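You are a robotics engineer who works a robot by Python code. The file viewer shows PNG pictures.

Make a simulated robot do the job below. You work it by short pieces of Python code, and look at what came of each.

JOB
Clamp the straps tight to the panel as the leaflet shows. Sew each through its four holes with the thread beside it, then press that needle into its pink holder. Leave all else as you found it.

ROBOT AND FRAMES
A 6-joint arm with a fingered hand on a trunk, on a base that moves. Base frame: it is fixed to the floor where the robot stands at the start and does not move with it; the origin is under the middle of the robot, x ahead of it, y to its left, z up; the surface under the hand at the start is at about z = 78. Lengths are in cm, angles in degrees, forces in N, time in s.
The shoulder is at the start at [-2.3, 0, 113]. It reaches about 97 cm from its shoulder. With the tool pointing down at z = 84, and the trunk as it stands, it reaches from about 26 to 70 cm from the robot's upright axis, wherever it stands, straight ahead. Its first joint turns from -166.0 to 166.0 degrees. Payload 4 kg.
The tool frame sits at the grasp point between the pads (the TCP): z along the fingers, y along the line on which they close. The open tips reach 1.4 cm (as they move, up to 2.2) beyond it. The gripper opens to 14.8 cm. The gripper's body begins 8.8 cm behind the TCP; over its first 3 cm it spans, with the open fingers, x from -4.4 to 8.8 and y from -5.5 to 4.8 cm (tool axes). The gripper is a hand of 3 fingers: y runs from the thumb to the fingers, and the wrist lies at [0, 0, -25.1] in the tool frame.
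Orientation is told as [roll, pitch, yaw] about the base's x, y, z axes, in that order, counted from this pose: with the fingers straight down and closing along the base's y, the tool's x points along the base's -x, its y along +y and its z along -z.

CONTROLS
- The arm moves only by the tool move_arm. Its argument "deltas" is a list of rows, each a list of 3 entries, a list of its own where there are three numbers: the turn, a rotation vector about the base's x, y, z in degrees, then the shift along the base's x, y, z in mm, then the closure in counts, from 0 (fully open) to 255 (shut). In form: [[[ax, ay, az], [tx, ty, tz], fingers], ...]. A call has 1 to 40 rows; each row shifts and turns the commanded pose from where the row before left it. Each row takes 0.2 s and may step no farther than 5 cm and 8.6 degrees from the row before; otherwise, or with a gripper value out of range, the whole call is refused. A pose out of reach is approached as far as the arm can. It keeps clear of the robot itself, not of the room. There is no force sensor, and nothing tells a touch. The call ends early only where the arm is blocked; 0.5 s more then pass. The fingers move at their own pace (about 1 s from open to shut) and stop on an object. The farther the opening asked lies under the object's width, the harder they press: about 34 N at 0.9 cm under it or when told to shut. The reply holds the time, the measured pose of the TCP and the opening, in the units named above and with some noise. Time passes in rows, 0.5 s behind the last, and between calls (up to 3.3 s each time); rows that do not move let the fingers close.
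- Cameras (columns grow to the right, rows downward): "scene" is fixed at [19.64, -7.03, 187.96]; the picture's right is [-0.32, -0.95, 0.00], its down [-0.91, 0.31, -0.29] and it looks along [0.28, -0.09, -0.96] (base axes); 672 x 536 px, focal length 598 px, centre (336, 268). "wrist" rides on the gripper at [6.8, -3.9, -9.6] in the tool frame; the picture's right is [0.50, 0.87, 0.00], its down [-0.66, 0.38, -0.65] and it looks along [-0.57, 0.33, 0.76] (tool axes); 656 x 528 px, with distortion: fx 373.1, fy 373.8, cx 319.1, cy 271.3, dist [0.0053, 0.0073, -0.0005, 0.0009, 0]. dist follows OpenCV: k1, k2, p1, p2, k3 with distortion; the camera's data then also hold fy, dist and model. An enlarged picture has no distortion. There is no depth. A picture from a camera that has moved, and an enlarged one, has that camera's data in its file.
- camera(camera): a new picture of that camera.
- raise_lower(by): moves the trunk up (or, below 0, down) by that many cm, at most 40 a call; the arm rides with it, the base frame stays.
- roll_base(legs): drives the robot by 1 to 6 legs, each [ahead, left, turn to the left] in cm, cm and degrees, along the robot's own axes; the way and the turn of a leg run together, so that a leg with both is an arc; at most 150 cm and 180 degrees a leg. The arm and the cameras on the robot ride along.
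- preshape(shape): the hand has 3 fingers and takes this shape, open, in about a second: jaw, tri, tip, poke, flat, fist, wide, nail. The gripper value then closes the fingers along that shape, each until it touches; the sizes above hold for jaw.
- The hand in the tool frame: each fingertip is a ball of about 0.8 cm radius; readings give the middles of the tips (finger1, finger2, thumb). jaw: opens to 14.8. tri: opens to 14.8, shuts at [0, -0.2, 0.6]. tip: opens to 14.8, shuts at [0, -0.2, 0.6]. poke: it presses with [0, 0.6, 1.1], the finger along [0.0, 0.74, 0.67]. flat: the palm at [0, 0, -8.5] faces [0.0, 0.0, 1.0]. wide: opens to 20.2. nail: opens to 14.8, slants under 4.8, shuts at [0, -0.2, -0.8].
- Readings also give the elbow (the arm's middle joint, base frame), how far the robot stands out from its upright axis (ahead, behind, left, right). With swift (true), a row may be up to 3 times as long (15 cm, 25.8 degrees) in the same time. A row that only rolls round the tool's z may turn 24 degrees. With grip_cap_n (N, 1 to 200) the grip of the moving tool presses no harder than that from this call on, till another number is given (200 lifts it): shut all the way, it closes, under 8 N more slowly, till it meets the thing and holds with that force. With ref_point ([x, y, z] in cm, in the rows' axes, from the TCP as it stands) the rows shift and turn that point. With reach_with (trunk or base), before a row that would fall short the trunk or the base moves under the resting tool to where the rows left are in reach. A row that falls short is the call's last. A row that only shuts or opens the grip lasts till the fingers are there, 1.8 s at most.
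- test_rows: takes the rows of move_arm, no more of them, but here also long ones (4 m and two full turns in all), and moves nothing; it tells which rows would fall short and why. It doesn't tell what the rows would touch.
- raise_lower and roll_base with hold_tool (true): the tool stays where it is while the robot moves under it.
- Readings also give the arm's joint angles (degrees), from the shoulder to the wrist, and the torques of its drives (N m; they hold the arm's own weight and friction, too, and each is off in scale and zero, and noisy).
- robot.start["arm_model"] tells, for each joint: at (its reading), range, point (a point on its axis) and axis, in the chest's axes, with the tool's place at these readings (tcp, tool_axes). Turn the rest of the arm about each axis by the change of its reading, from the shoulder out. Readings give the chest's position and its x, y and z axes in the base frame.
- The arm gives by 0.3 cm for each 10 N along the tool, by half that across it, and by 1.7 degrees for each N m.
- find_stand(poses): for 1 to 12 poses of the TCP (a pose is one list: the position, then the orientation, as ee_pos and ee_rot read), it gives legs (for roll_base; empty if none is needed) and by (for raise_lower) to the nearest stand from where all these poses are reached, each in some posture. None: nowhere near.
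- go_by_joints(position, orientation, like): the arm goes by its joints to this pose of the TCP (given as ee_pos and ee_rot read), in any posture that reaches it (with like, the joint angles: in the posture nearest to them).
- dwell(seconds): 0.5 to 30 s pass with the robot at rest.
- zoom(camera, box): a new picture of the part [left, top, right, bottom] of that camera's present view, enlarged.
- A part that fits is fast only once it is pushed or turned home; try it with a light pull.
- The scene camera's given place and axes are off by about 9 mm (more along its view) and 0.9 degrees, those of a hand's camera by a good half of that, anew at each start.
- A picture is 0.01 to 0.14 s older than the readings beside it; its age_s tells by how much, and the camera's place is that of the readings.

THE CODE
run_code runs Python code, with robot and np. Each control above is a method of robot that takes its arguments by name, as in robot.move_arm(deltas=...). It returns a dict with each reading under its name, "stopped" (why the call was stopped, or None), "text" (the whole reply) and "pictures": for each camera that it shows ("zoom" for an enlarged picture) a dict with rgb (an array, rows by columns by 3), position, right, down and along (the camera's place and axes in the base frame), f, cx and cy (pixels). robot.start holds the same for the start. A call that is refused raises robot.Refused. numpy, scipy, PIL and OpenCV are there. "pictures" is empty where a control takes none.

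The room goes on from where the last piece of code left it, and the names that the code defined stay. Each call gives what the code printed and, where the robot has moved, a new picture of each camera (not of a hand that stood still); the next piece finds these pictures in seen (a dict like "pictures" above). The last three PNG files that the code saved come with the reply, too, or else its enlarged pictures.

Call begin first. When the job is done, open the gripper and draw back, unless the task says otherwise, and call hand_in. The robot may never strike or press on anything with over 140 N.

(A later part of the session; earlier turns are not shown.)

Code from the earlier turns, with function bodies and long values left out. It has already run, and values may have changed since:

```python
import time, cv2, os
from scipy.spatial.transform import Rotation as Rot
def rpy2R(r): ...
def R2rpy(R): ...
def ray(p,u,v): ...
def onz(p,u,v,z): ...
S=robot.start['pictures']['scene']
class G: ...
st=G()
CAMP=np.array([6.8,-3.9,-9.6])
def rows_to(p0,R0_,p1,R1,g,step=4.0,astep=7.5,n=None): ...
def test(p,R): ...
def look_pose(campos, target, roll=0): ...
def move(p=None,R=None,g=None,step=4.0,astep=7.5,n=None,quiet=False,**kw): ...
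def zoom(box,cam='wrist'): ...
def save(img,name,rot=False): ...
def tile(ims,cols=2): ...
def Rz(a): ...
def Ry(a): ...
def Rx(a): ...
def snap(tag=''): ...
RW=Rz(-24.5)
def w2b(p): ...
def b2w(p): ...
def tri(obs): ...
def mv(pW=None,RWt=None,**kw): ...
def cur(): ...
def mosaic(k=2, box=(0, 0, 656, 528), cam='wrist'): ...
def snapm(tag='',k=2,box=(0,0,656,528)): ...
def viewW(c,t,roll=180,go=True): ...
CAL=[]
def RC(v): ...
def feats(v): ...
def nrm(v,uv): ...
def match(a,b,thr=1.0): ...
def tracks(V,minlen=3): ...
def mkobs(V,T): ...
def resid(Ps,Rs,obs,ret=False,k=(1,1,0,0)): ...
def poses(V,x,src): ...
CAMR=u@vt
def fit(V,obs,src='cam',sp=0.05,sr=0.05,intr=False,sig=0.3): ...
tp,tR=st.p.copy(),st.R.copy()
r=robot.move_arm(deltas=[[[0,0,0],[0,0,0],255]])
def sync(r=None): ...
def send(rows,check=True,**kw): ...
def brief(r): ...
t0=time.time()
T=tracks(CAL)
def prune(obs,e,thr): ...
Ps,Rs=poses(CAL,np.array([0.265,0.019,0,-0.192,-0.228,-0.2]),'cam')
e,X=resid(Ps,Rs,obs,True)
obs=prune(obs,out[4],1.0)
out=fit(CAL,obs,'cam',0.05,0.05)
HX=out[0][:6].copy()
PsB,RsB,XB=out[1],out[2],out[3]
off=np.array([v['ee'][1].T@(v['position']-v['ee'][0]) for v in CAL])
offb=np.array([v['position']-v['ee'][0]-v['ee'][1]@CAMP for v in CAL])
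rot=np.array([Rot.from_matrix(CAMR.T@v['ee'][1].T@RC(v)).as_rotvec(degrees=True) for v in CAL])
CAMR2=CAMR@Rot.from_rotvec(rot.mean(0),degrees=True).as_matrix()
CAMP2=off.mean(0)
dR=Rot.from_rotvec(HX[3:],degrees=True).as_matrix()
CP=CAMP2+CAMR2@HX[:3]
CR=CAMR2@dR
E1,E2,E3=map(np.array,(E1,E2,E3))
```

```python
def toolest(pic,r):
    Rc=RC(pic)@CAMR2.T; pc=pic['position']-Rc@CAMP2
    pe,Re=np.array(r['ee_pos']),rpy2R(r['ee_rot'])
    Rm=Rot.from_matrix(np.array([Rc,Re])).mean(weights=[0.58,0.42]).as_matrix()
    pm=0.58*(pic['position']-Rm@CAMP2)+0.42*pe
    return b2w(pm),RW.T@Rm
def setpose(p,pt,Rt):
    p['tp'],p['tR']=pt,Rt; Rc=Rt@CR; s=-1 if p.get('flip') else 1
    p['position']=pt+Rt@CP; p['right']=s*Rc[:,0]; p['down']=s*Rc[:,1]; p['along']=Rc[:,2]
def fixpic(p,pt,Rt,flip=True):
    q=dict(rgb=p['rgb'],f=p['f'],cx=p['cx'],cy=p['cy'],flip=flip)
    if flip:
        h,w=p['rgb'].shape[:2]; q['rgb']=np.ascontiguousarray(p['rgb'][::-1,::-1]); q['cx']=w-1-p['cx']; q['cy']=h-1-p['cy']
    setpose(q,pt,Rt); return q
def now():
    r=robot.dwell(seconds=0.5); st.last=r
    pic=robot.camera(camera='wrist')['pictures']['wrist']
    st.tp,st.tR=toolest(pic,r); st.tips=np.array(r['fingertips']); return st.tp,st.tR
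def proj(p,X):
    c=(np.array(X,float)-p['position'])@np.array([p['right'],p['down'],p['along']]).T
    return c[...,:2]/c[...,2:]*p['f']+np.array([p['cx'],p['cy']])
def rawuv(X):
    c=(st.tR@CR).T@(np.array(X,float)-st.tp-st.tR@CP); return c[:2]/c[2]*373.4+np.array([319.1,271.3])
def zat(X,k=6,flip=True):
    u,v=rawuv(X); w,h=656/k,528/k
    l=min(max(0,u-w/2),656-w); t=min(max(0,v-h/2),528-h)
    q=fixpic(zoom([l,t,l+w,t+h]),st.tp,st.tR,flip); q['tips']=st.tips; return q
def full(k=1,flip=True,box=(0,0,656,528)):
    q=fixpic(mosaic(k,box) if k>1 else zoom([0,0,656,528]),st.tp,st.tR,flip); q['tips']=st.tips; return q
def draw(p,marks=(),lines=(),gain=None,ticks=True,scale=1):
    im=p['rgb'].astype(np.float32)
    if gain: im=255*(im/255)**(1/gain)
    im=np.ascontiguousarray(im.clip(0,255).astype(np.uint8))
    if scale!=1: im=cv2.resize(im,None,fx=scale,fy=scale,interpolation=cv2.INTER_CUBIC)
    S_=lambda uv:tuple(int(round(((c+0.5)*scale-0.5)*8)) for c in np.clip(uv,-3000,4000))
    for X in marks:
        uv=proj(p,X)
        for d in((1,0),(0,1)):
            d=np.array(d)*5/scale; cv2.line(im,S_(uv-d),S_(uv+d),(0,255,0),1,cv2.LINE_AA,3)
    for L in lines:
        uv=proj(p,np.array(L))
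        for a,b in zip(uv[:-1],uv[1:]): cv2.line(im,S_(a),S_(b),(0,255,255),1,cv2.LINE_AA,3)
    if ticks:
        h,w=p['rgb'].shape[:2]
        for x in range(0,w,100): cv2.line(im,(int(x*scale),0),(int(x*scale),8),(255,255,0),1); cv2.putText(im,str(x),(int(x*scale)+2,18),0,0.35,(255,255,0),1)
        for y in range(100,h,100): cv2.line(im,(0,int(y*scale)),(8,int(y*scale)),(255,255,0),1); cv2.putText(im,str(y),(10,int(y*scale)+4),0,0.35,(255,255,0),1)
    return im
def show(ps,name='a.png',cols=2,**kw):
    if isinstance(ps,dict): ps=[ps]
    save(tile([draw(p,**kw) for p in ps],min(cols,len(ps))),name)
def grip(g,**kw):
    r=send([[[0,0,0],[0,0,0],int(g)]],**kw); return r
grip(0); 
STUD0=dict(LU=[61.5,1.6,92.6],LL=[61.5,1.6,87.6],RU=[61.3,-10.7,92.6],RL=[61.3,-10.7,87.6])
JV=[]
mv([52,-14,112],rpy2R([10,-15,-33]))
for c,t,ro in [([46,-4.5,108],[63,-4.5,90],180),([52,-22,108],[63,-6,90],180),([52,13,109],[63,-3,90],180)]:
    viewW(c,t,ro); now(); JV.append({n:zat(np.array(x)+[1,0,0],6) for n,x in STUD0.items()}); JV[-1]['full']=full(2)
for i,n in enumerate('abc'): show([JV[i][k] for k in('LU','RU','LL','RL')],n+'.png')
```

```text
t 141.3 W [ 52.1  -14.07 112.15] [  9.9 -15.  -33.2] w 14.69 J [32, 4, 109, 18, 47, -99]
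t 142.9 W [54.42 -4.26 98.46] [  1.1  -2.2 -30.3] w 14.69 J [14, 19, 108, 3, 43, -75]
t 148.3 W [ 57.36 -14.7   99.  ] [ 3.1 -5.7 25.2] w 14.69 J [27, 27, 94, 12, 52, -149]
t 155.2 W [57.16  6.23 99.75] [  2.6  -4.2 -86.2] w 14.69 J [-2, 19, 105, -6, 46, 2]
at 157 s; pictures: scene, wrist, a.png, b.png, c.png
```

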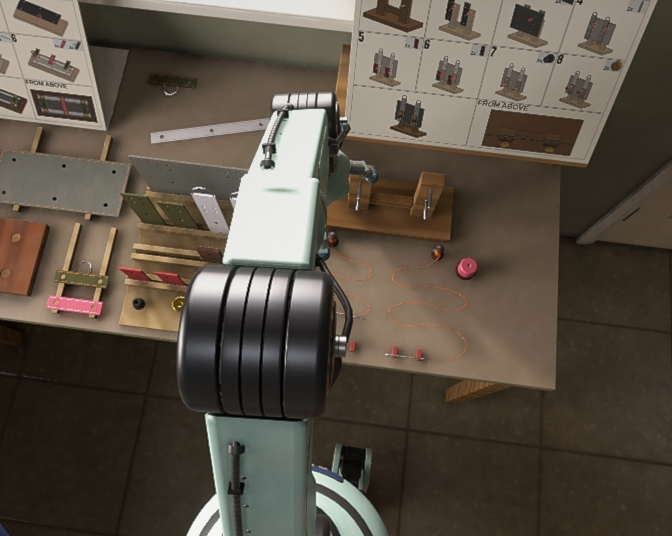

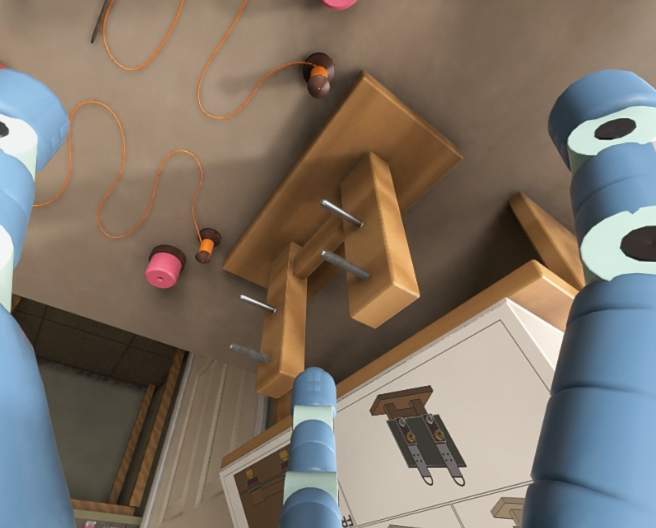

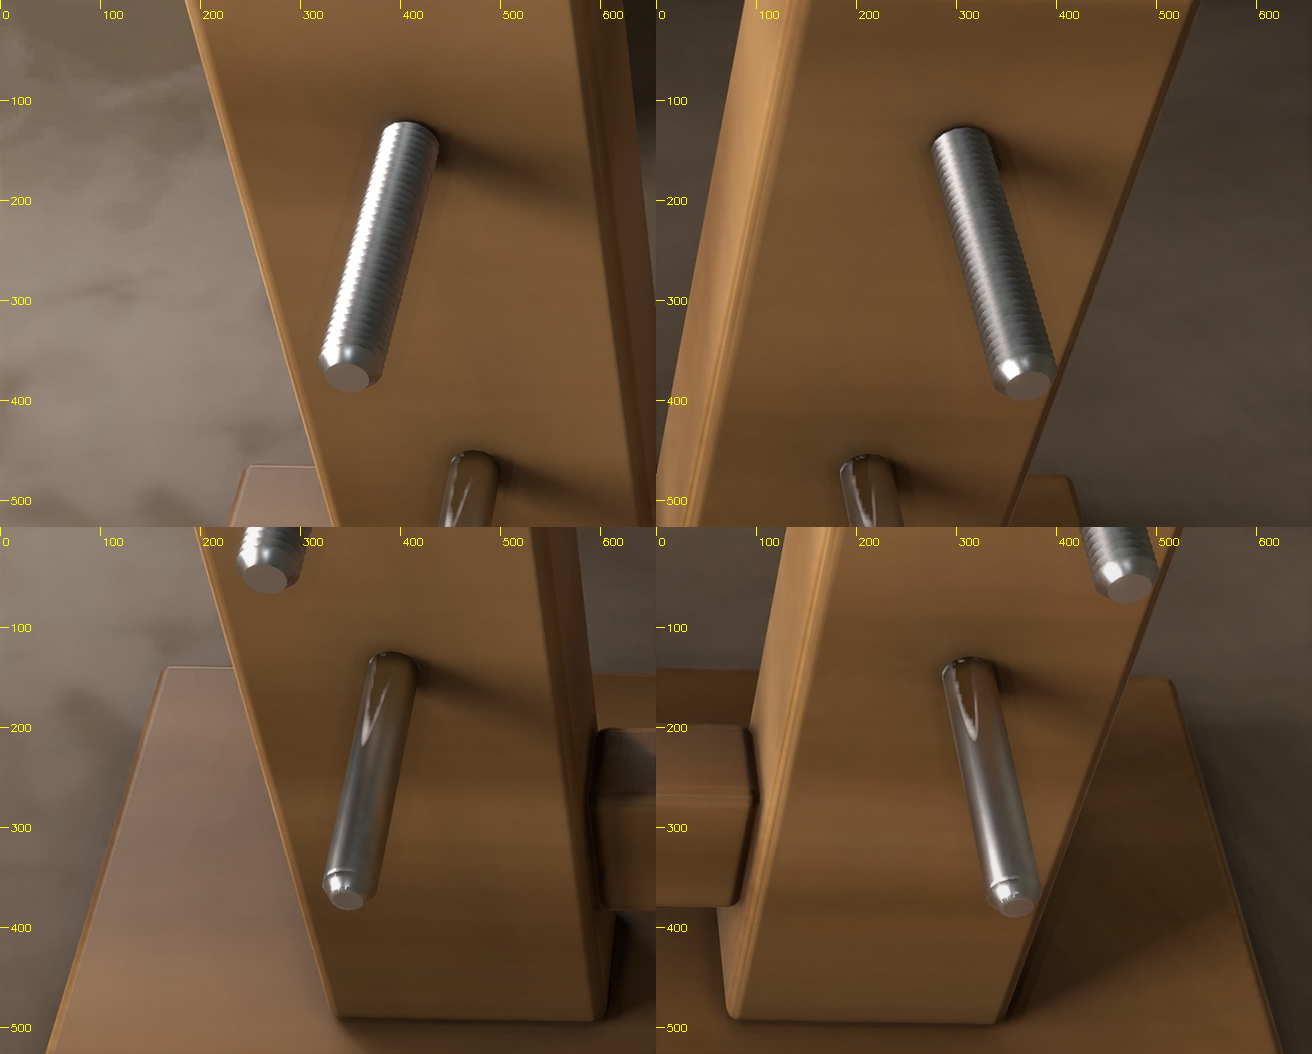

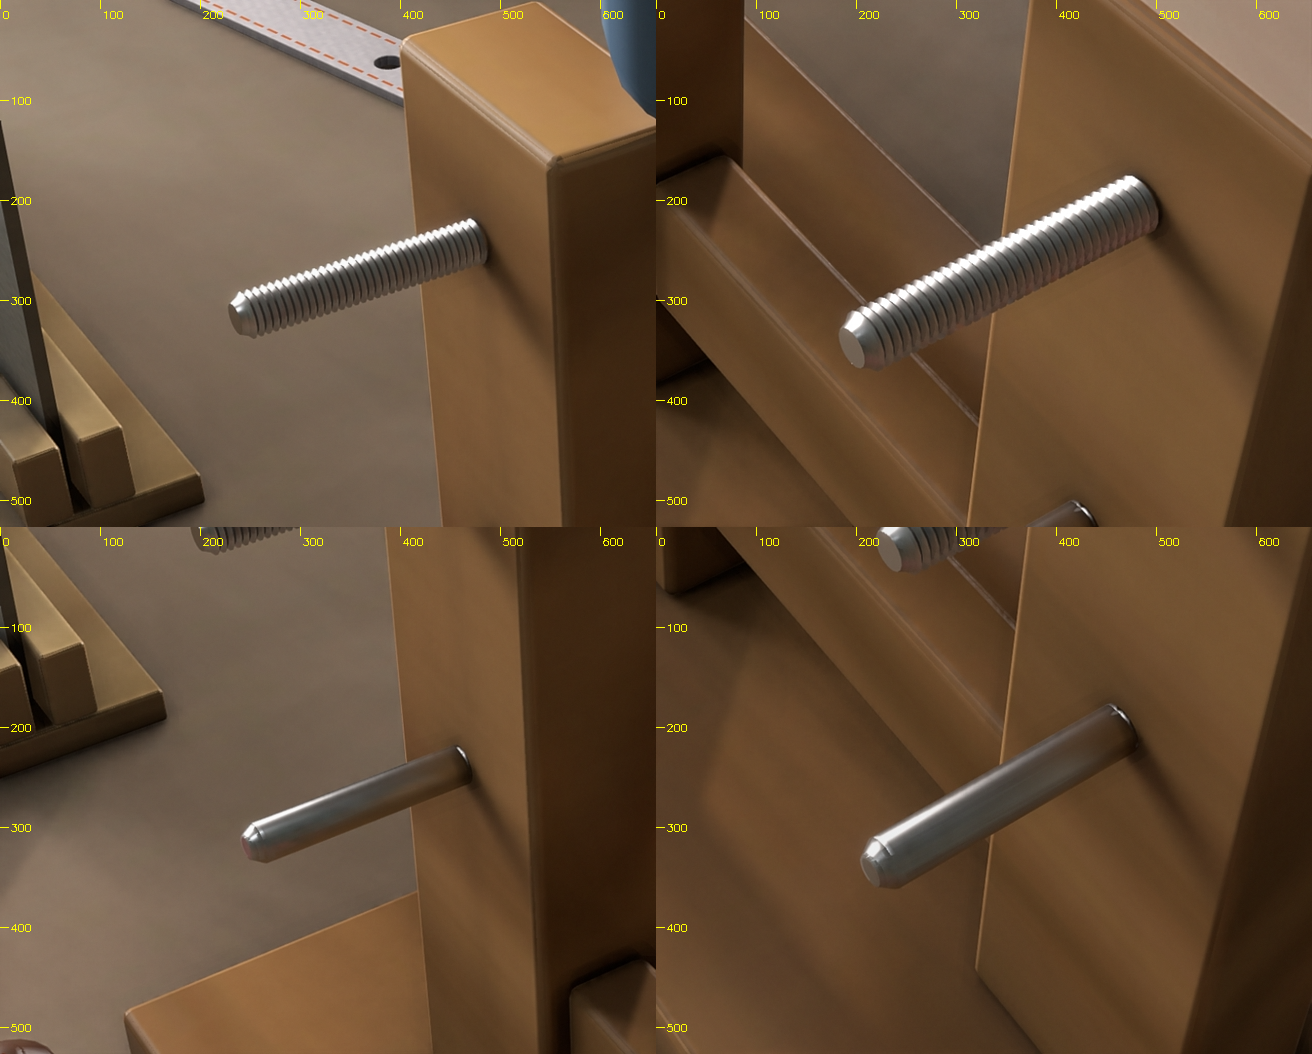

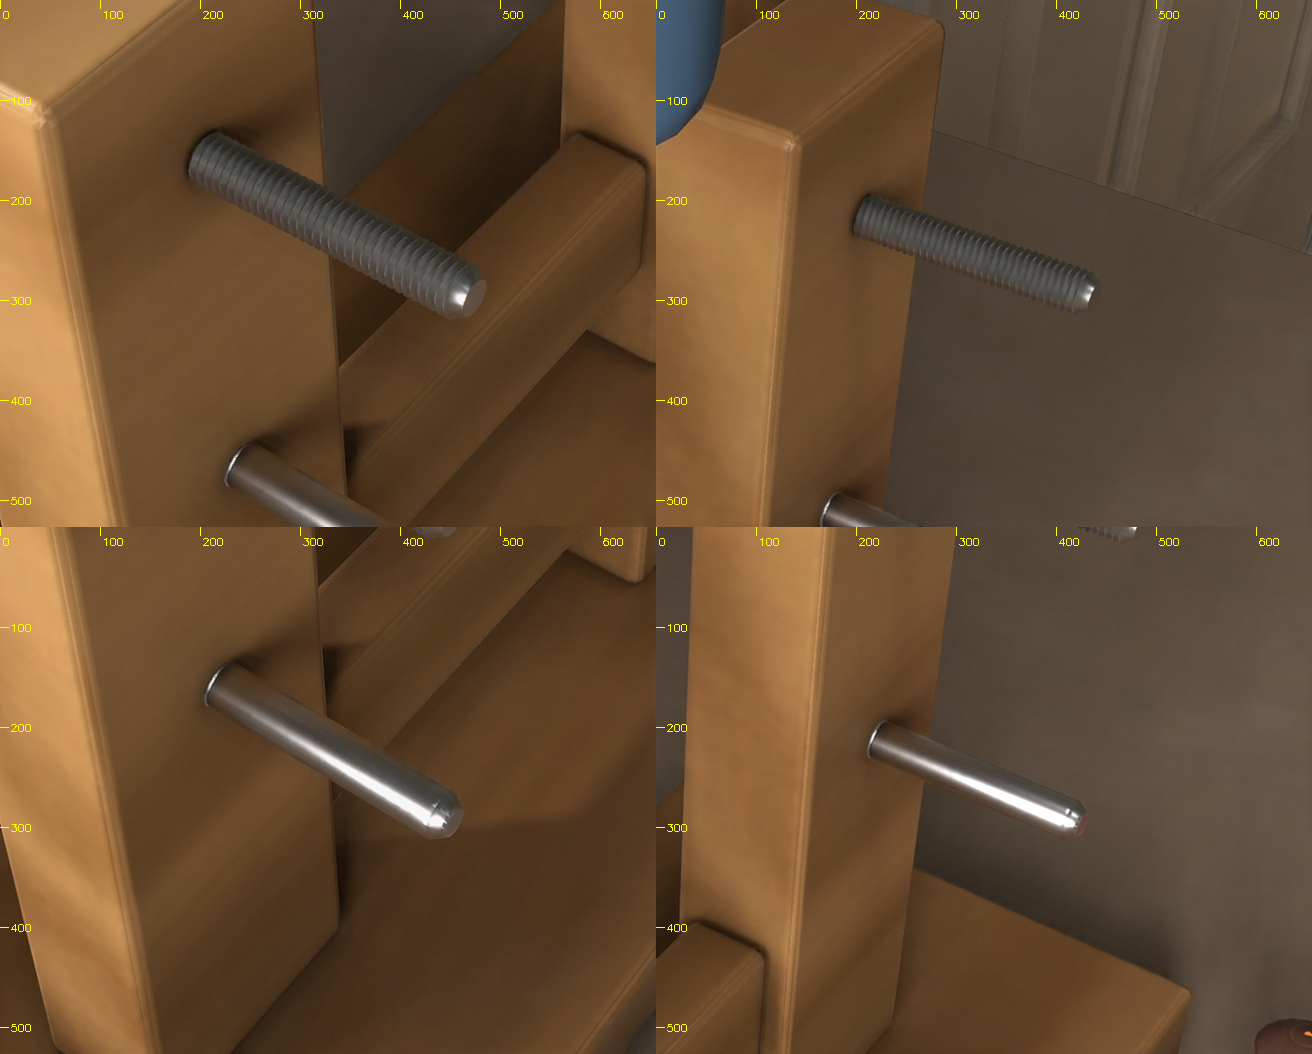

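```python
tipsuv=dict(LU=[(349,378),(238,318),(475,297)],RU=[(371,385),(196,348),(436,294)],LL=[(348,373),(248,319),(454,295)],RL=[(360,380),(215,341),(425,298)])
baseuv=dict(LU=[(409,143),(475,241),(207,157)],RU=[(306,148),(483,204),(209,215)],LL=[(393,143),(459,237),(222,158)],RL=[(313,147),(463,201),(224,213)])
TIP={};ROOT={}
print(JV[0]['LU']['rgb'].shape)
for n in tipsuv:
    TIP[n],e=tri([(JV[i][n],*tipsuv[n][i]) for i in range(3)]); ROOT[n],e2=tri([(JV[i][n],*baseuv[n][i]) for i in range(3)])
    d=ROOT[n]-TIP[n]
    print(n,TIP[n],e,ROOT[n],e2,np.linalg.norm(d),np.degrees(np.arctan2(d[1],d[0])),np.degrees(d[2]/d[0]))
for a,b in(('LU','RU'),('LL','RL')):
    for D in(TIP,ROOT):
        d=D[a]-D[b]; print(np.linalg.norm(d),np.degrees(np.arctan2(-d[0],d[1])))
p,R=cur(); mv(p+[-3,0,12])
show([JV[0]['full']],'a.png'); show([JV[2]['full']],'b.png')
```

```text
(527, 656, 3)
LU [61.048  1.146 92.535] [0.032, 0.007, 0.038] [64.375  1.087 92.552] [0.018, 0.034, 0.052] 3.328193923843931 -1.006505970090742 0.28535889165571493
RU [ 60.76  -10.801  92.543] [0.034, 0.043, 0.074] [ 64.092 -10.894  92.545] [0.021, 0.026, 0.046] 3.3337726271426367 -1.6016933262030983 0.032030692088240414
LL [61.045  1.153 87.564] [0.033, 0.01, 0.041] [64.374  1.089 87.571] [0.025, 0.026, 0.05] 3.3297705965397615 -1.0946508752461765 0.11253129558426019
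RL [ 60.752 -10.783  87.566] [0.027, 0.008, 0.034] [ 64.082 -10.882  87.577] [0.012, 0.009, 0.02] 3.3308046784493697 -1.6932564174074332 0.18849567324577998
11.950096536653716 -1.381384717252568
11.984691412566908 -1.3542968083787374
11.939840824720356 -1.404265154111097
11.974635592308172 -1.3993428756545379
t 161.9 W [ 53.89   6.36 111.75] [  2.7  -4.1 -86. ] w 14.69 J [-2, 7, 102, -5, 61, 1]
at 162 s; pictures: scene, wrist, a.png, b.png
```

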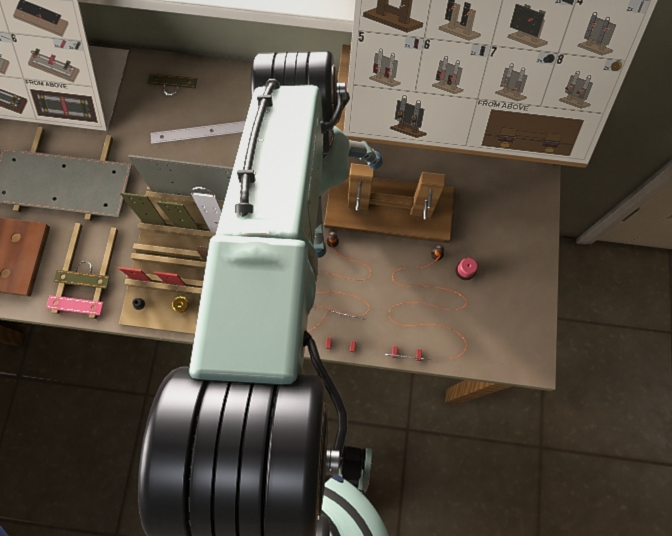

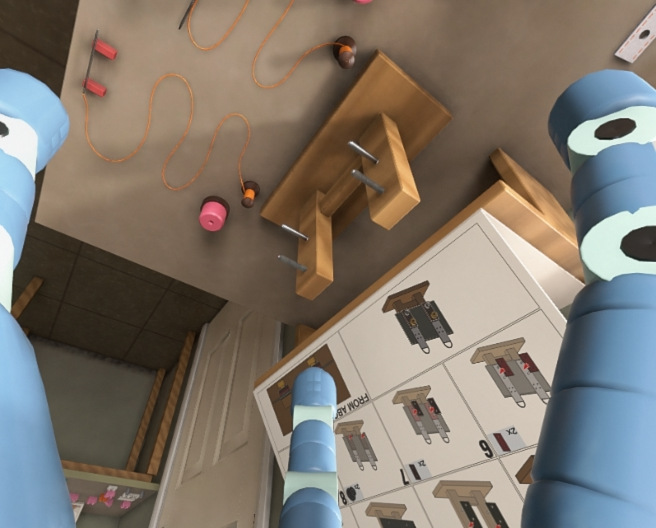

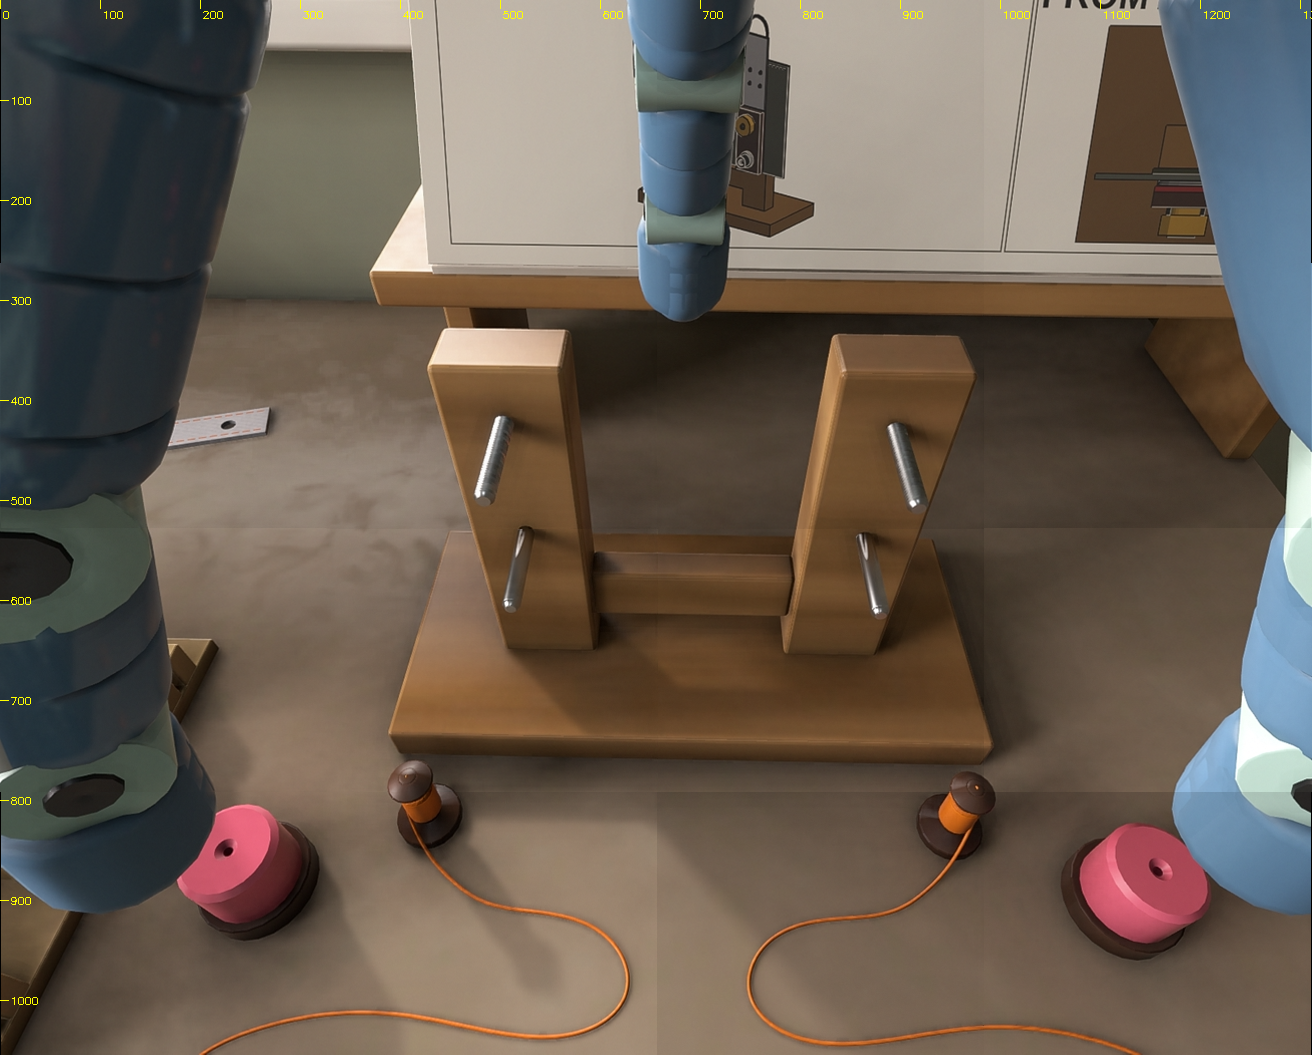

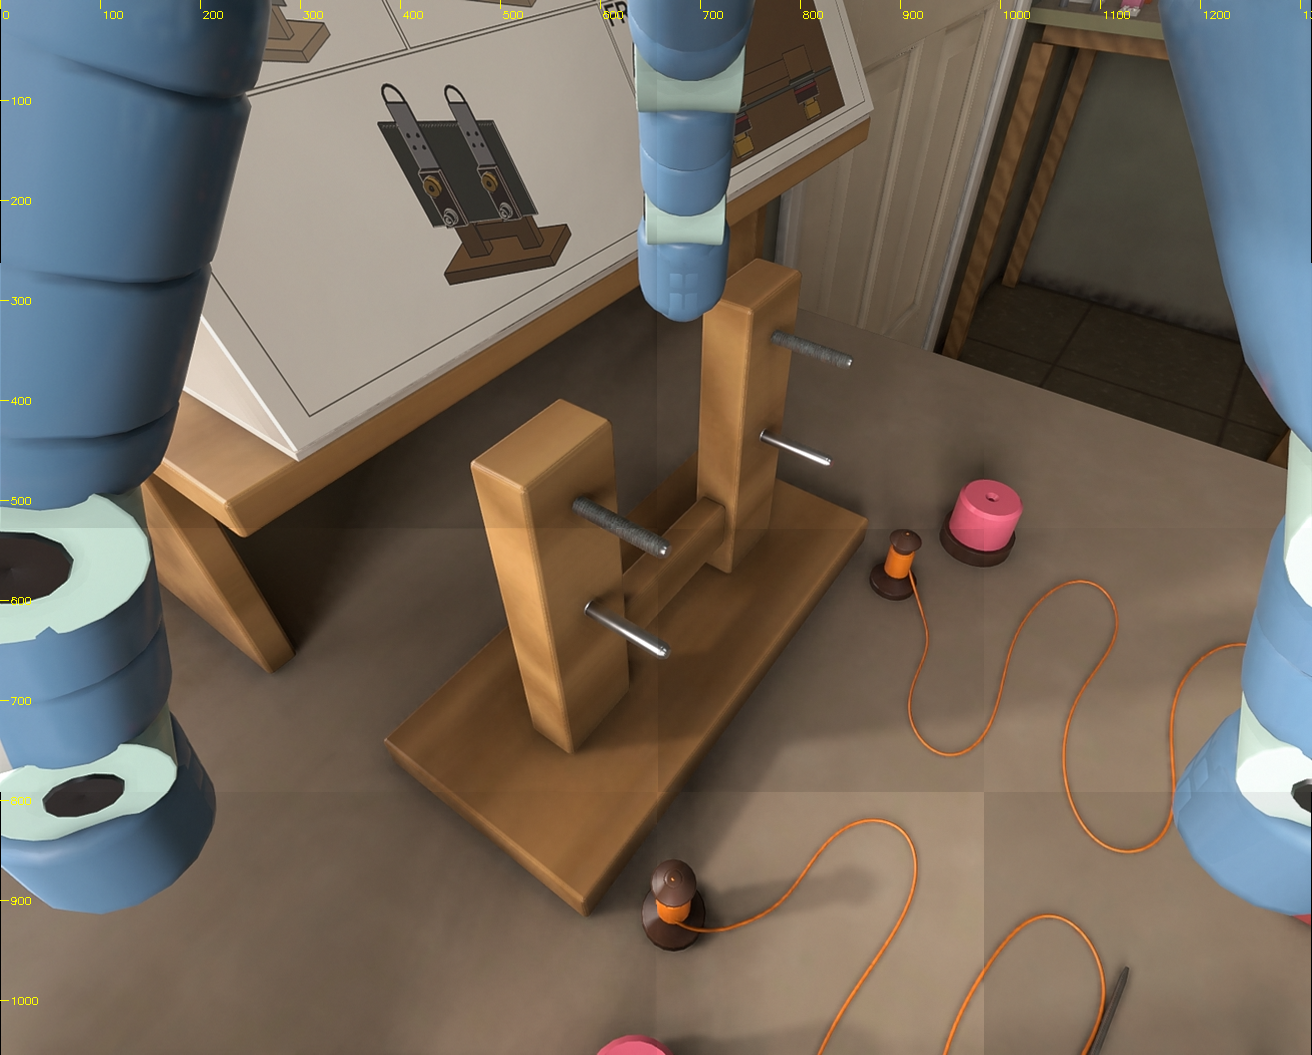

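```python
dW=Rz(-1.38); RW=RW@dW
for D in(TIP,ROOT):
    for n in D: D[n]=dW.T@D[n]
for J in JV:
    for p in J.values(): setpose(p,dW.T@p['tp'],dW.T@p['tR'])
print(TIP,ROOT)
RV=[]
cs=[([42,20,120],[55,30,86],180),([40,36,120],[55,33,86],180),([48,50,120],[55,33,86],180)]
for c,t,ro in cs:
    p,R=viewW(c,t,ro,False); print(p,R2rpy(R))
```

```text
{'LU': array([61.002,  2.616, 92.535]), 'RU': array([61.002, -9.335, 92.543]), 'LL': array([60.999,  2.623, 87.564]), 'RL': array([60.994, -9.317, 87.566])} {'LU': array([64.33 ,  2.637, 92.552]), 'RU': array([64.336, -9.347, 92.545]), 'LL': array([64.329,  2.639, 87.571]), 'RL': array([64.325, -9.335, 87.577])}
[ 46.039  23.07  108.692] [-7.67  13.01   6.622]
[ 44.672  35.036 108.561] [ -8.481  14.319 -42.449]
[ 50.101  44.819 108.939] [ -6.284  10.734 -98.282]
at 162 s; pictures: none, as the robot has not moved
```

```python
cs=[([42,18,121],[56,30,88],180),([39,34,119],[56,33,88],180),([46,50,121],[56,33,88],180)]
for c,t,ro in cs:
    viewW(c,t,ro); now(); RV.append(full(2))
for i,n in enumerate('abc'): show([RV[i]],n+'.png',gain=1.2)
```

```text
t 168.5 W [ 46.49  21.99 109.54] [-6.   9.9  9.9] w 14.69 J [-23, 11, 101, -6, 73, -73]
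t 173.2 W [ 44.79  33.86 107.56] [ -6.4  10.3 -34.6] w 14.69 J [-32, 18, 95, 4, 71, -23]
t 178.3 W [ 49.24  45.12 110.01] [ -4.9   8.5 -90.2] w 14.69 J [-38, 26, 79, 5, 68, 38]
at 180 s; pictures: scene, wrist, a.png, b.png, c.png
```

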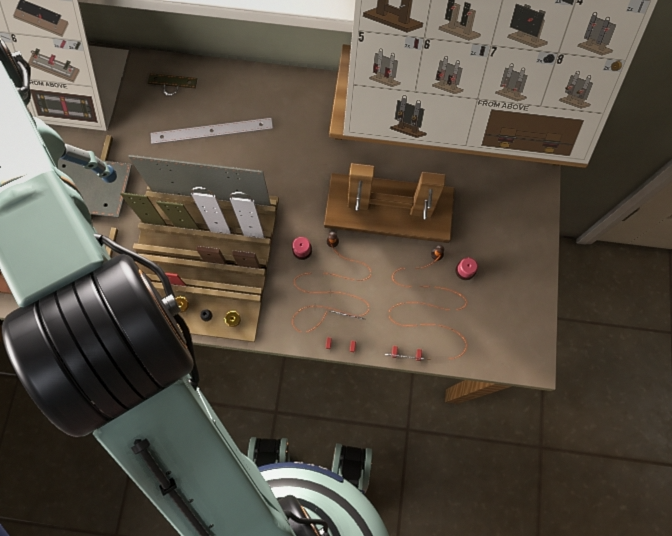

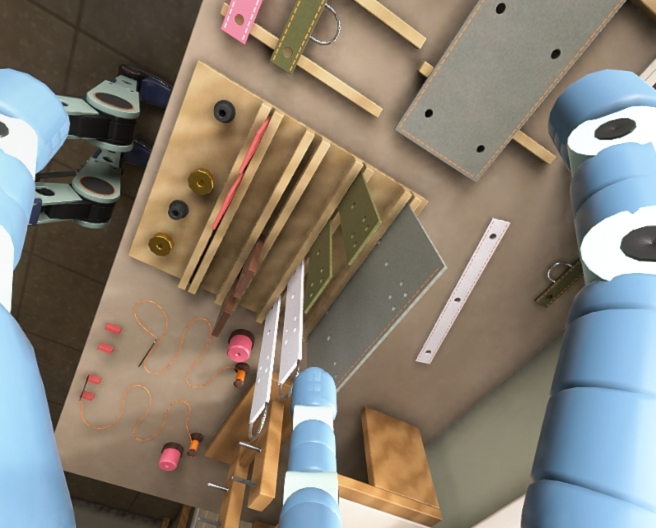

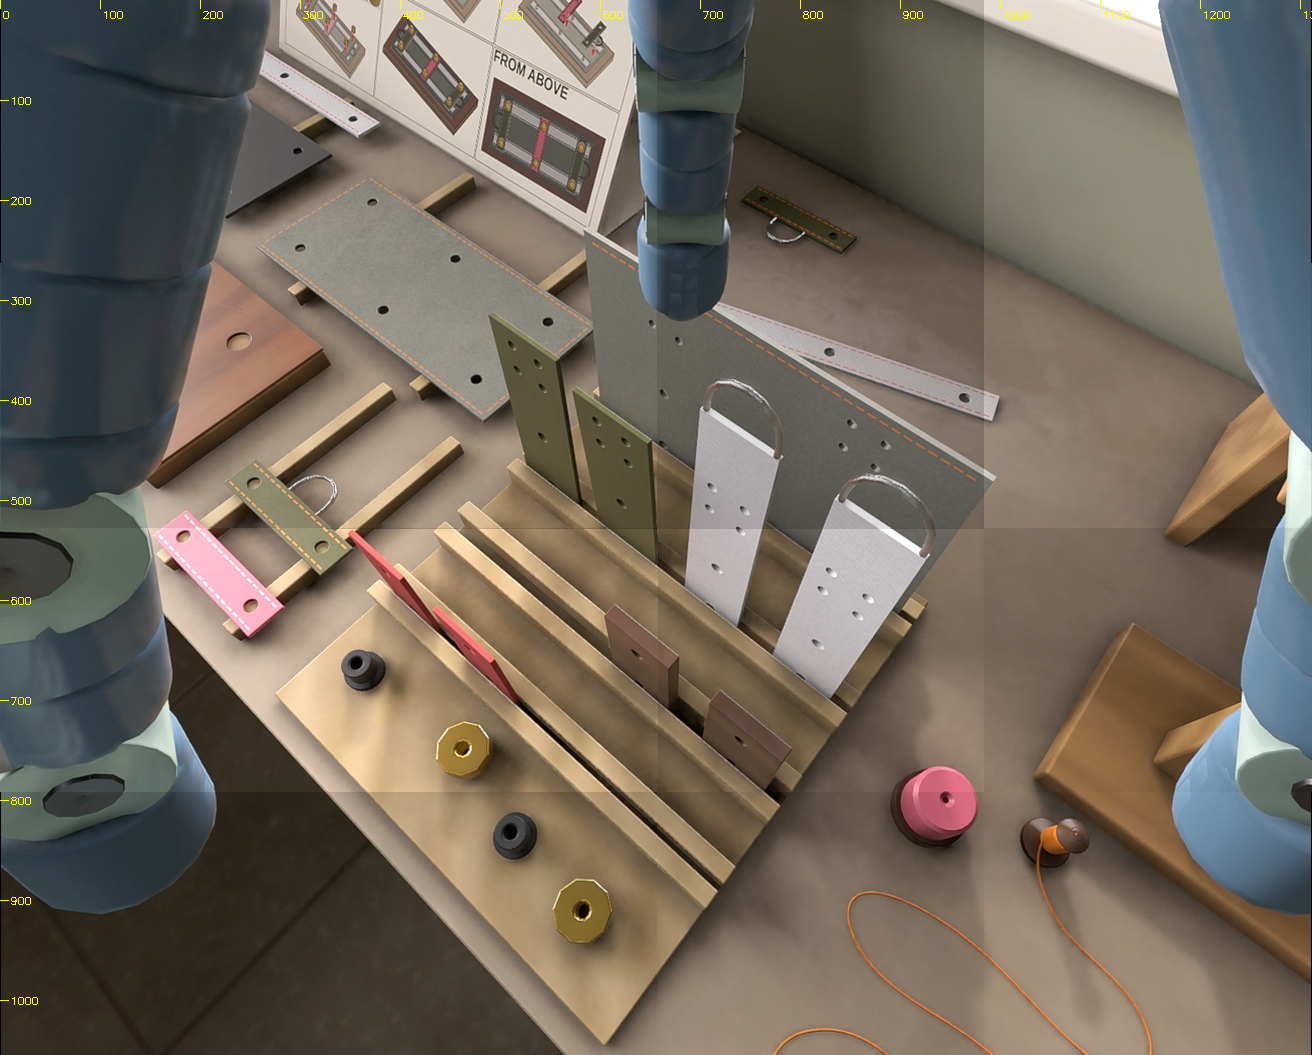

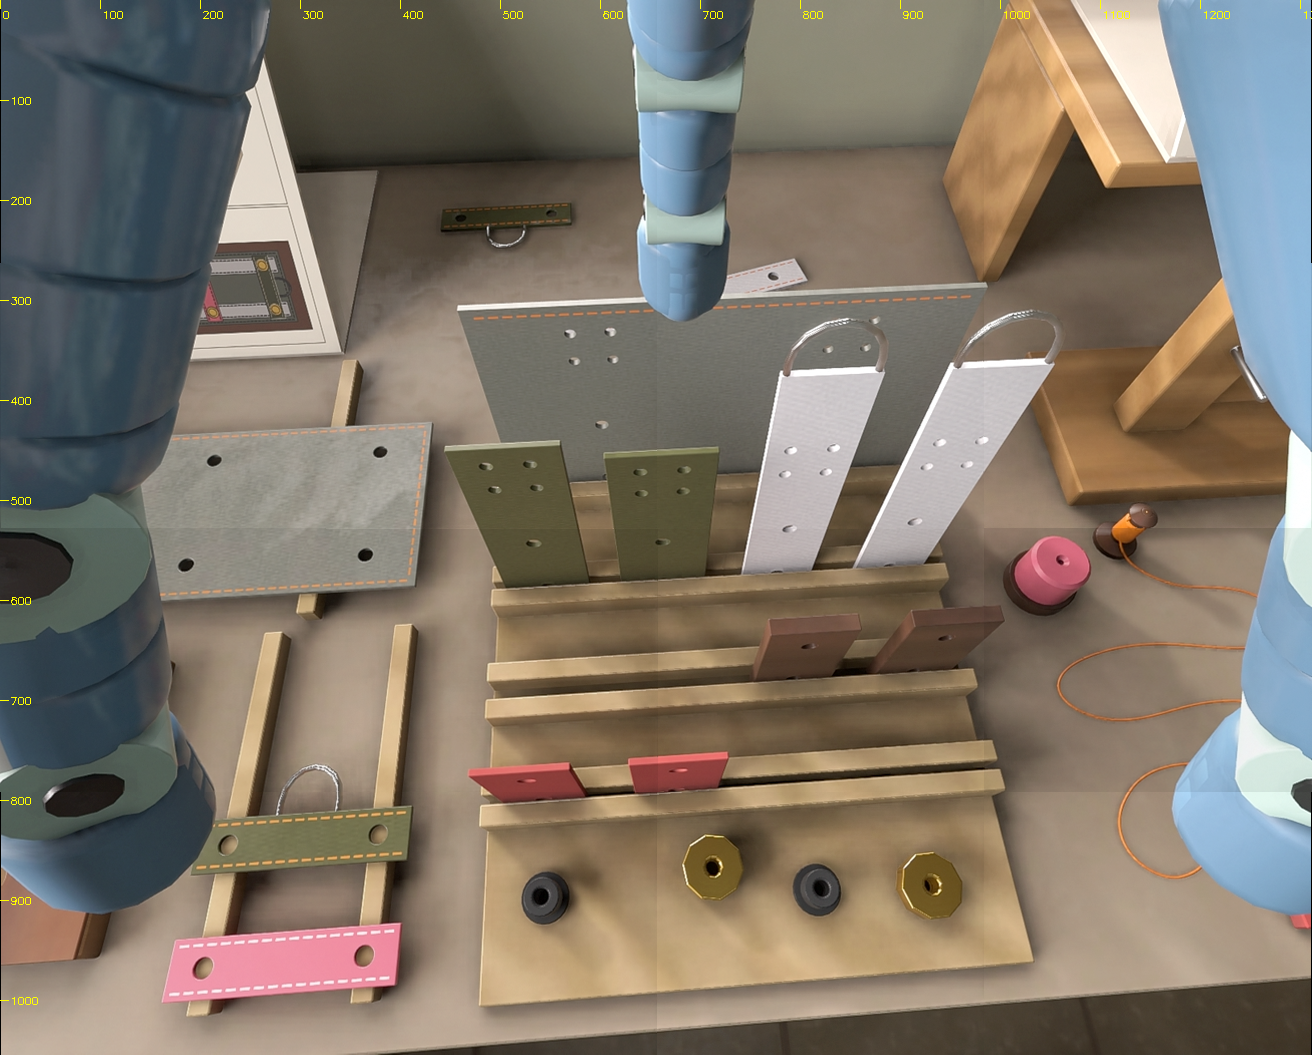

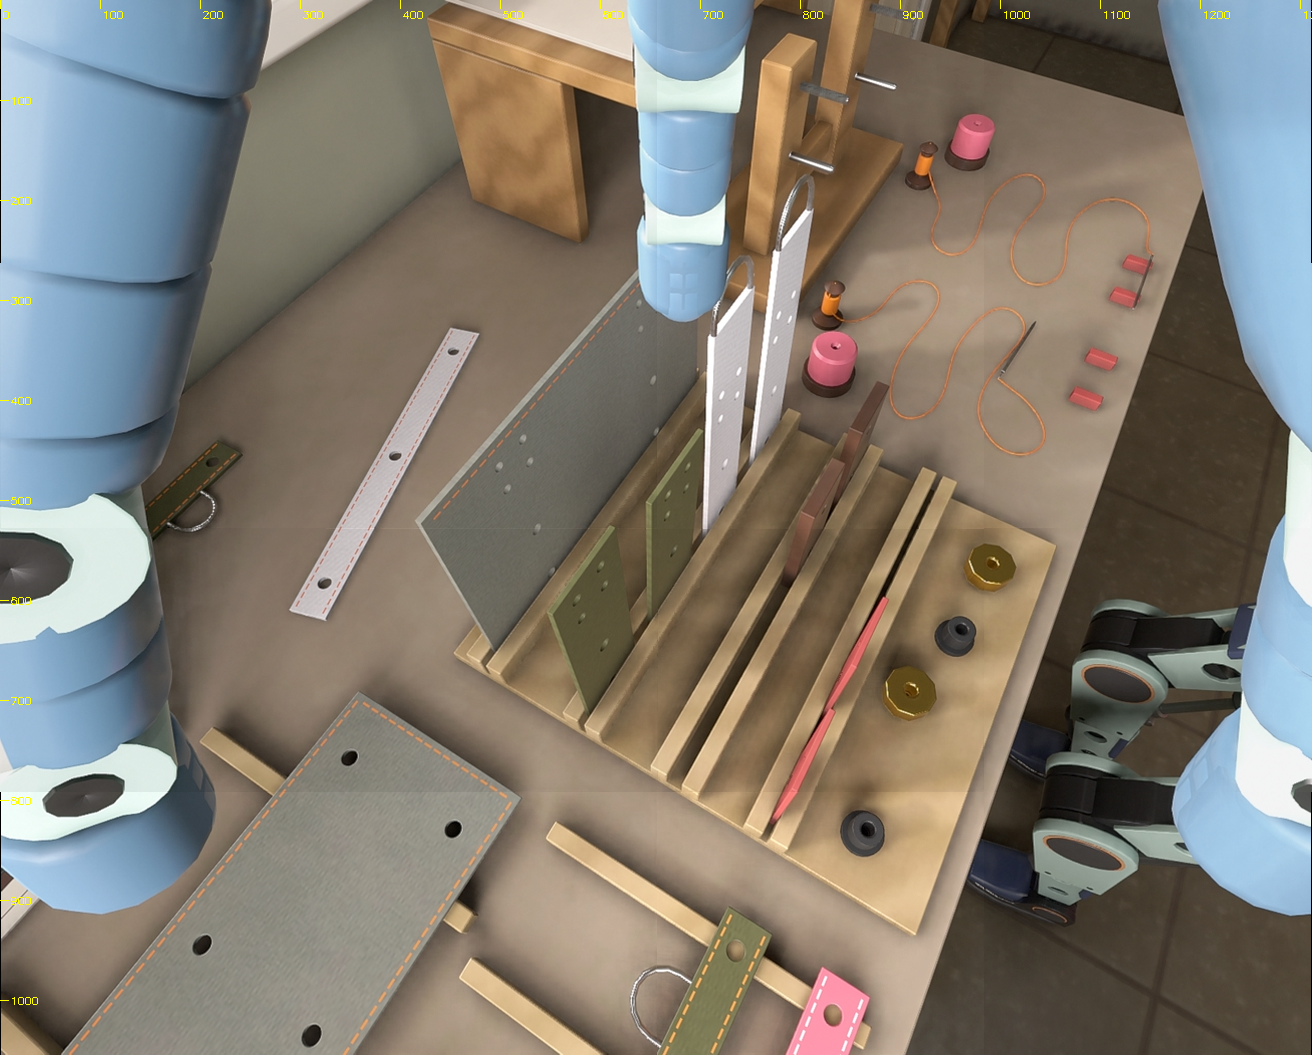

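```python
F=dict(
G1c0=[(489,316),(445,449),(551,614)],G1c1=[(556,361),(559,443),(613,529)],
G1TL=[(511,345),(486,466),(577,599)],G1TR=[(538,362),(530,464),(602,565)],G1BL=[(516,370),(495,490),(580,619)],G1BR=[(542,387),(537,488),(604,584)],G1S=[(542,436),(534,543),(604,647)],
G2c0=[(573,391),(604,455),(649,504)],G2c1=[(651,443),(718,449),(701,431)],
G2TL=[(596,420),(641,472),(668,494)],G2TR=[(626,441),(685,470),(688,466)],G2BL=[(598,441),(642,493),(669,512)],G2BR=[(627,461),(683,491),(688,485)],G2S=[(620,502),(662,542),(675,556)],
S1c0=[(701,410),(781,377),(712,337)],S1c1=[(778,460),(883,372),(753,290)],S1TL=[(711,486),(791,451),(721,395)],S1TR=[(743,510),(834,448),(738,371)],S1BL=[(709,509),(785,474),(722,418)],S1BR=[(740,530),(826,472),(737,395)],S1S=[(716,568),(790,529),(725,464)],S1ring=[(735,381),(848,320),None],
S2c0=[(838,501),(953,368),(779,252)],S2c1=[(924,557),(1053,364),(812,210)],S2TL=[(831,572),(940,442),(779,316)],S2TR=[(867,598),(982,440),(793,294)],S2BL=[(822,590),(927,467),(775,341)],S2BR=[(858,614),(967,464),(789,319)],S2S=[(817,644),(915,522),(770,391)],
Pc0=[(584,232),(458,310),(421,524)],Pc1=[(993,481),(986,288),None],PLTL=[None,(570,334),(499,467)],PLTR=[None,(611,332),(523,438)],PLBL=[(652,323),(574,361),(508,489)],PLBR=[(678,341),(613,359),(530,461)],PLS=[(664,394),(602,425),(538,528)],PRTR=[(885,444),(875,321),None],PRBL=[(842,446),(828,349),None],PRBR=[(875,467),(866,348),None],
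R1h=[(385,574),(527,780),None],R2h=[(467,648),(679,770),None],R1c0=[(348,534),(470,775),None],R1c1=[(396,581),(570,769),None],R2c0=[(433,612),(629,764),None],R2c1=[(490,660),(727,758),(888,600)],
B1h=[(636,653),(809,646),None],B2h=[(740,739),(947,637),None],B1c0=[(605,616),(770,632),None],B1c1=[(668,667),(860,627),None],B1c1b=[(678,657),(859,615),None],B2c0=[(712,703),(913,623),None],B2c1=[(782,760),(1003,619),None],
C1=[(357,664),(541,897),(866,830)],N1=[(463,748),(713,866),(911,690)],C2=[(511,832),(820,888),(961,630)],N2=[(583,910),(932,884),(993,563)],
FL=[(276,692),(480,1004),(917,933)],FR=[(605,1044),(1032,960),(1055,546)],rail1L=[(368,590),(480,807),(786,850)],rail1R=[(718,891),(1003,787),(955,481)],rail3R=[(844,713),(946,573),(799,413)],
holdL=[(946,798),(1063,560),(836,346)],spoolL=[(1074,835),(1143,515),(835,288)])
FP={}
for n,l in F.items():
    FP[n],e=tri([(RV[i],*uv) for i,uv in enumerate(l) if uv]); print(n,FP[n].round(2),e)
```

```text
G1c0 [56.61 42.38 93.05] [0.129, 0.05, 0.088]
G1c1 [56.65 37.88 93.04] [0.071, 0.026, 0.046]
G1TL [56.46 40.99 92.02] [0.055, 0.027, 0.081]
G1TR [56.46 39.17 92.06] [0.017, 0.065, 0.05]
G1BL [56.46 41.05 90.09] [0.09, 0.051, 0.105]
G1BR [56.45 39.19 90.19] [0.04, 0.078, 0.11]
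G1S [56.33 40.14 85.1 ] [0.037, 0.058, 0.025]
G2c0 [55.95 36.08 93.03] [0.124, 0.047, 0.086]
G2c1 [56.02 31.5  92.98] [0.042, 0.046, 0.039]
G2TL [55.82 34.67 92.02] [0.037, 0.069, 0.099]
G2TR [55.85 32.86 91.97] [0.018, 0.075, 0.08]
G2BL [55.76 34.66 90.44] [0.048, 0.082, 0.129]
G2BR [55.8  32.87 90.38] [0.006, 0.099, 0.104]
G2S [55.97 33.89 85.03] [0.064, 0.069, 0.09]
S1c0 [56.73 29.35 96.54] [0.105, 0.066, 0.165]
S1c1 [56.72 25.65 96.48] [0.023, 0.043, 0.026]
S1TL [56.51 28.4  91.97] [0.041, 0.089, 0.111]
S1TR [56.51 26.59 91.96] [0.073, 0.059, 0.118]
S1BL [56.41 28.35 90.2 ] [0.044, 0.053, 0.08]
S1BR [56.46 26.57 90.16] [0.025, 0.061, 0.081]
S1S [56.31 27.46 85.15] [0.033, 0.058, 0.081]
S1ring [56.26 27.73 99.86] [0.037, 0.037]
S2c0 [56.74 22.95 96.53] [0.059, 0.058, 0.094]
S2c1 [56.7  19.32 96.57] [0.035, 0.074, 0.056]
S2TL [56.53 22.05 91.92] [0.032, 0.021, 0.051]
S2TR [56.53 20.26 91.95] [0.065, 0.052, 0.113]
S2BL [56.48 22.06 90.08] [0.033, 0.058, 0.079]
S2BR [56.52 20.25 90.14] [0.021, 0.081, 0.093]
S2S [56.47 21.13 84.92] [0.105, 0.124, 0.185]
Pc0 [63.09 42.09 94.03] [0.082, 0.03, 0.055]
Pc1 [63.12 19.06 94.  ] [0.037, 0.037]
PLTL [63.07 37.49 92.37] [0.049, 0.049]
PLTR [63.08 35.64 92.39] [0.064, 0.064]
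PLBL [62.93 37.5  90.7 ] [0.011, 0.047, 0.042]
PLBR [62.94 35.68 90.68] [0.05, 0.04, 0.089]
PLS [62.78 36.55 85.72] [0.008, 0.059, 0.067]
PRTR [62.9  23.69 92.51] [0.061, 0.061]
PRBL [62.85 25.51 90.75] [0.023, 0.023]
PRBR [62.88 23.68 90.69] [0.045, 0.045]
R1h [45.12 40.12 85.21] [0.069, 0.069]
R2h [45.07 33.78 85.66] [0.014, 0.014]
R1c0 [45.14 42.04 87.13] [0.048, 0.048]
R1c1 [45.04 38.08 87.41] [0.069, 0.069]
R2c0 [45.17 35.79 86.93] [0.061, 0.061]
R2c1 [45.21 31.87 87.25] [0.007, 0.068, 0.064]
B1h [50.14 27.52 85.44] [0.023, 0.023]
B2h [50.12 21.22 85.58] [0.037, 0.037]
B1c0 [50.27 29.45 87.02] [0.067, 0.067]
B1c1 [50.23 25.55 87.19] [0.024, 0.024]
B1c1b [50.83 25.5  87.19] [0.025, 0.025]
B2c0 [50.36 23.07 86.82] [0.051, 0.051]
B2c1 [50.24 19.21 87.14] [0.016, 0.016]
C1 [41.05 40.19 79.95] [0.044, 0.076, 0.112]
N1 [41.77 32.33 80.1 ] [0.029, 0.064, 0.077]
C2 [40.56 27.52 80.02] [0.029, 0.098, 0.09]
N2 [40.37 22.44 80.14] [0.022, 0.087, 0.068]
FL [37.05 42.96 78.81] [0.025, 0.053, 0.03]
FR [37.06 18.09 78.48] [0.015, 0.089, 0.09]
rail1L [44.45 43.04 80.53] [0.296, 0.478, 0.214]
rail1R [44.57 18.11 80.4 ] [0.532, 0.381, 0.172]
rail3R [55.52 18.27 80.64] [0.378, 0.196, 0.185]
holdL [55.46 12.08 81.29] [0.025, 0.069, 0.064]
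spoolL [58.02  6.48 81.06] [0.045, 0.061, 0.018]
at 180 s; pictures: none, as the robot has not moved
```

```python
def Rzy(z,y):
    z=np.array(z,float); z/=np.linalg.norm(z); y=np.array(y,float); y=y-z*(y@z); y/=np.linalg.norm(y); return np.array([np.cross(y,z),y,z]).T
def testW(p,R):
    r=robot.test_rows(deltas=rows_to(st.p,st.R,w2b(p),RW@R,st.g,n=10)); return r['text'].split('\n')[0]
mv([52,5,120],rpy2R([0,0,-90]))
print(testW([48,-18,135],Rzy([0,-1,0],[1,0,0])))
print(testW([50,-15,130],Rzy([0,-1,0],[1,0,0])))
print(st.text)
```

```text
t 186.0 W [ 52.31   5.27 119.4 ] [  0.    0.1 -90.4] w 14.69 J [4, 3, 93, 1, 76, -2]
every row is in reach
every row is in reach
t: 186.0
ee_pos: [49.36, -18.09, 119.4]
ee_rot: [0.0, 0.1, -116.3]
grip_width: 14.69
shape: jaw
fingertips: [[7.15, 4.12, 0.62], [-7.04, 4.13, 0.59], [-0.01, -8.29, 0.57]]
joint angles: [3.8, 3.3, 0.0, 93.2, 0.6, 76.2, -1.6]
joint torques: [-0.76, -12.89, -0.44, -5.28, 0.06, -0.11, -0.07]
elbow: [18.85, -2.27, 149.2]
joints allow a turn about the tool's z of: [170.0, -170.0]
trunk travel left (down, up): [-27.9, 3.8]
robot x, y, heading: [11.58, 1.7, -24.0]
stands out: [48.3, 27.5, 35.7, 26.0]
chest position: [6.57, 3.69, 113.38]
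chest axes: [[0.9068, -0.4018, -0.1276], [0.4051, 0.9143, 0.0], [0.1166, -0.0517, 0.9918]]
at 186 s; pictures: scene, wrist
```

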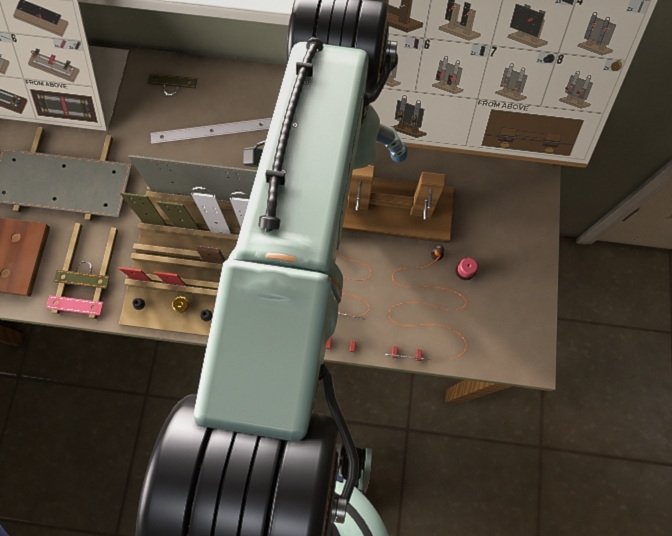

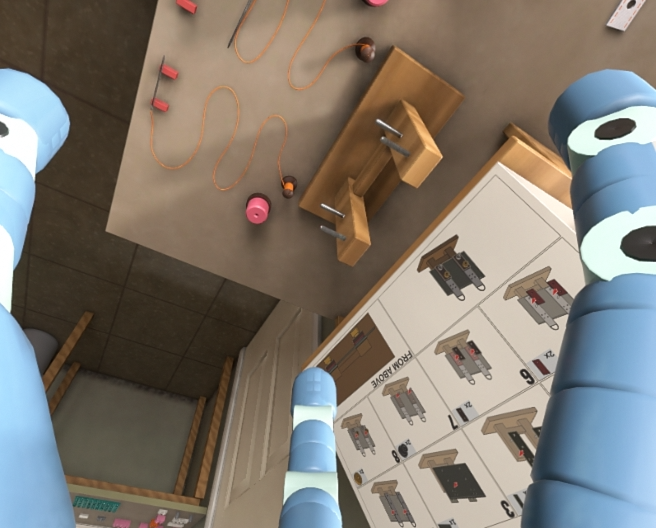

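```python
mv([46,-12,132],Rzy([0,-1,0],[1,0,0]))
now()
def scn(box):
    p=zoom(box,'scene'); q=dict(rgb=p['rgb'],f=p['f'],cx=p['cx'],cy=p['cy'],position=SC['p'],right=SC['R'][:,0],down=SC['R'][:,1],along=SC['R'][:,2]); return q
SC=dict(p=b2w(S['position']),R=RW.T@RC(S))
def szat(X,k=6):
    c=SC['R'].T@(np.array(X,float)-SC['p']); u,v=c[:2]/c[2]*598.4+np.array([336,268]); w,h=672/k,536/k
    l=min(max(0,u-w/2),672-w); t=min(max(0,v-h/2),536-h); return scn([l,t,l+w,t+h])
HP=[]
for g in(0,128,200,240):
    r=grip(g); r=robot.dwell(seconds=1); print(g,r['grip_width'],r['fingertips'])
    HP.append(szat(st.tp+st.tR@[0,0,-7],2.3))
show(HP,'a.png')
```

```text
t 192.6 W [ 46.11 -11.94 131.82] [122.7 -89.6 147.3] w 14.69 J [-8, 2, 118, -85, 99, 38]
0 14.69 [[7.15, 4.12, 0.62], [-7.04, 4.13, 0.59], [-0.01, -8.29, 0.57]]
128 7.38 [[3.76, 2.15, 0.67], [-3.81, 2.15, 0.57], [-0.02, -4.43, 0.6]]
200 3.24 [[2.12, 1.21, 0.62], [-2.12, 1.18, 0.55], [-0.01, -2.46, 0.53]]
240 0.8 [[1.0, 0.52, 0.62], [-0.92, 0.6, 0.57], [-0.03, -1.22, 0.56]]
at 204 s; pictures: scene, wrist, a.png
```

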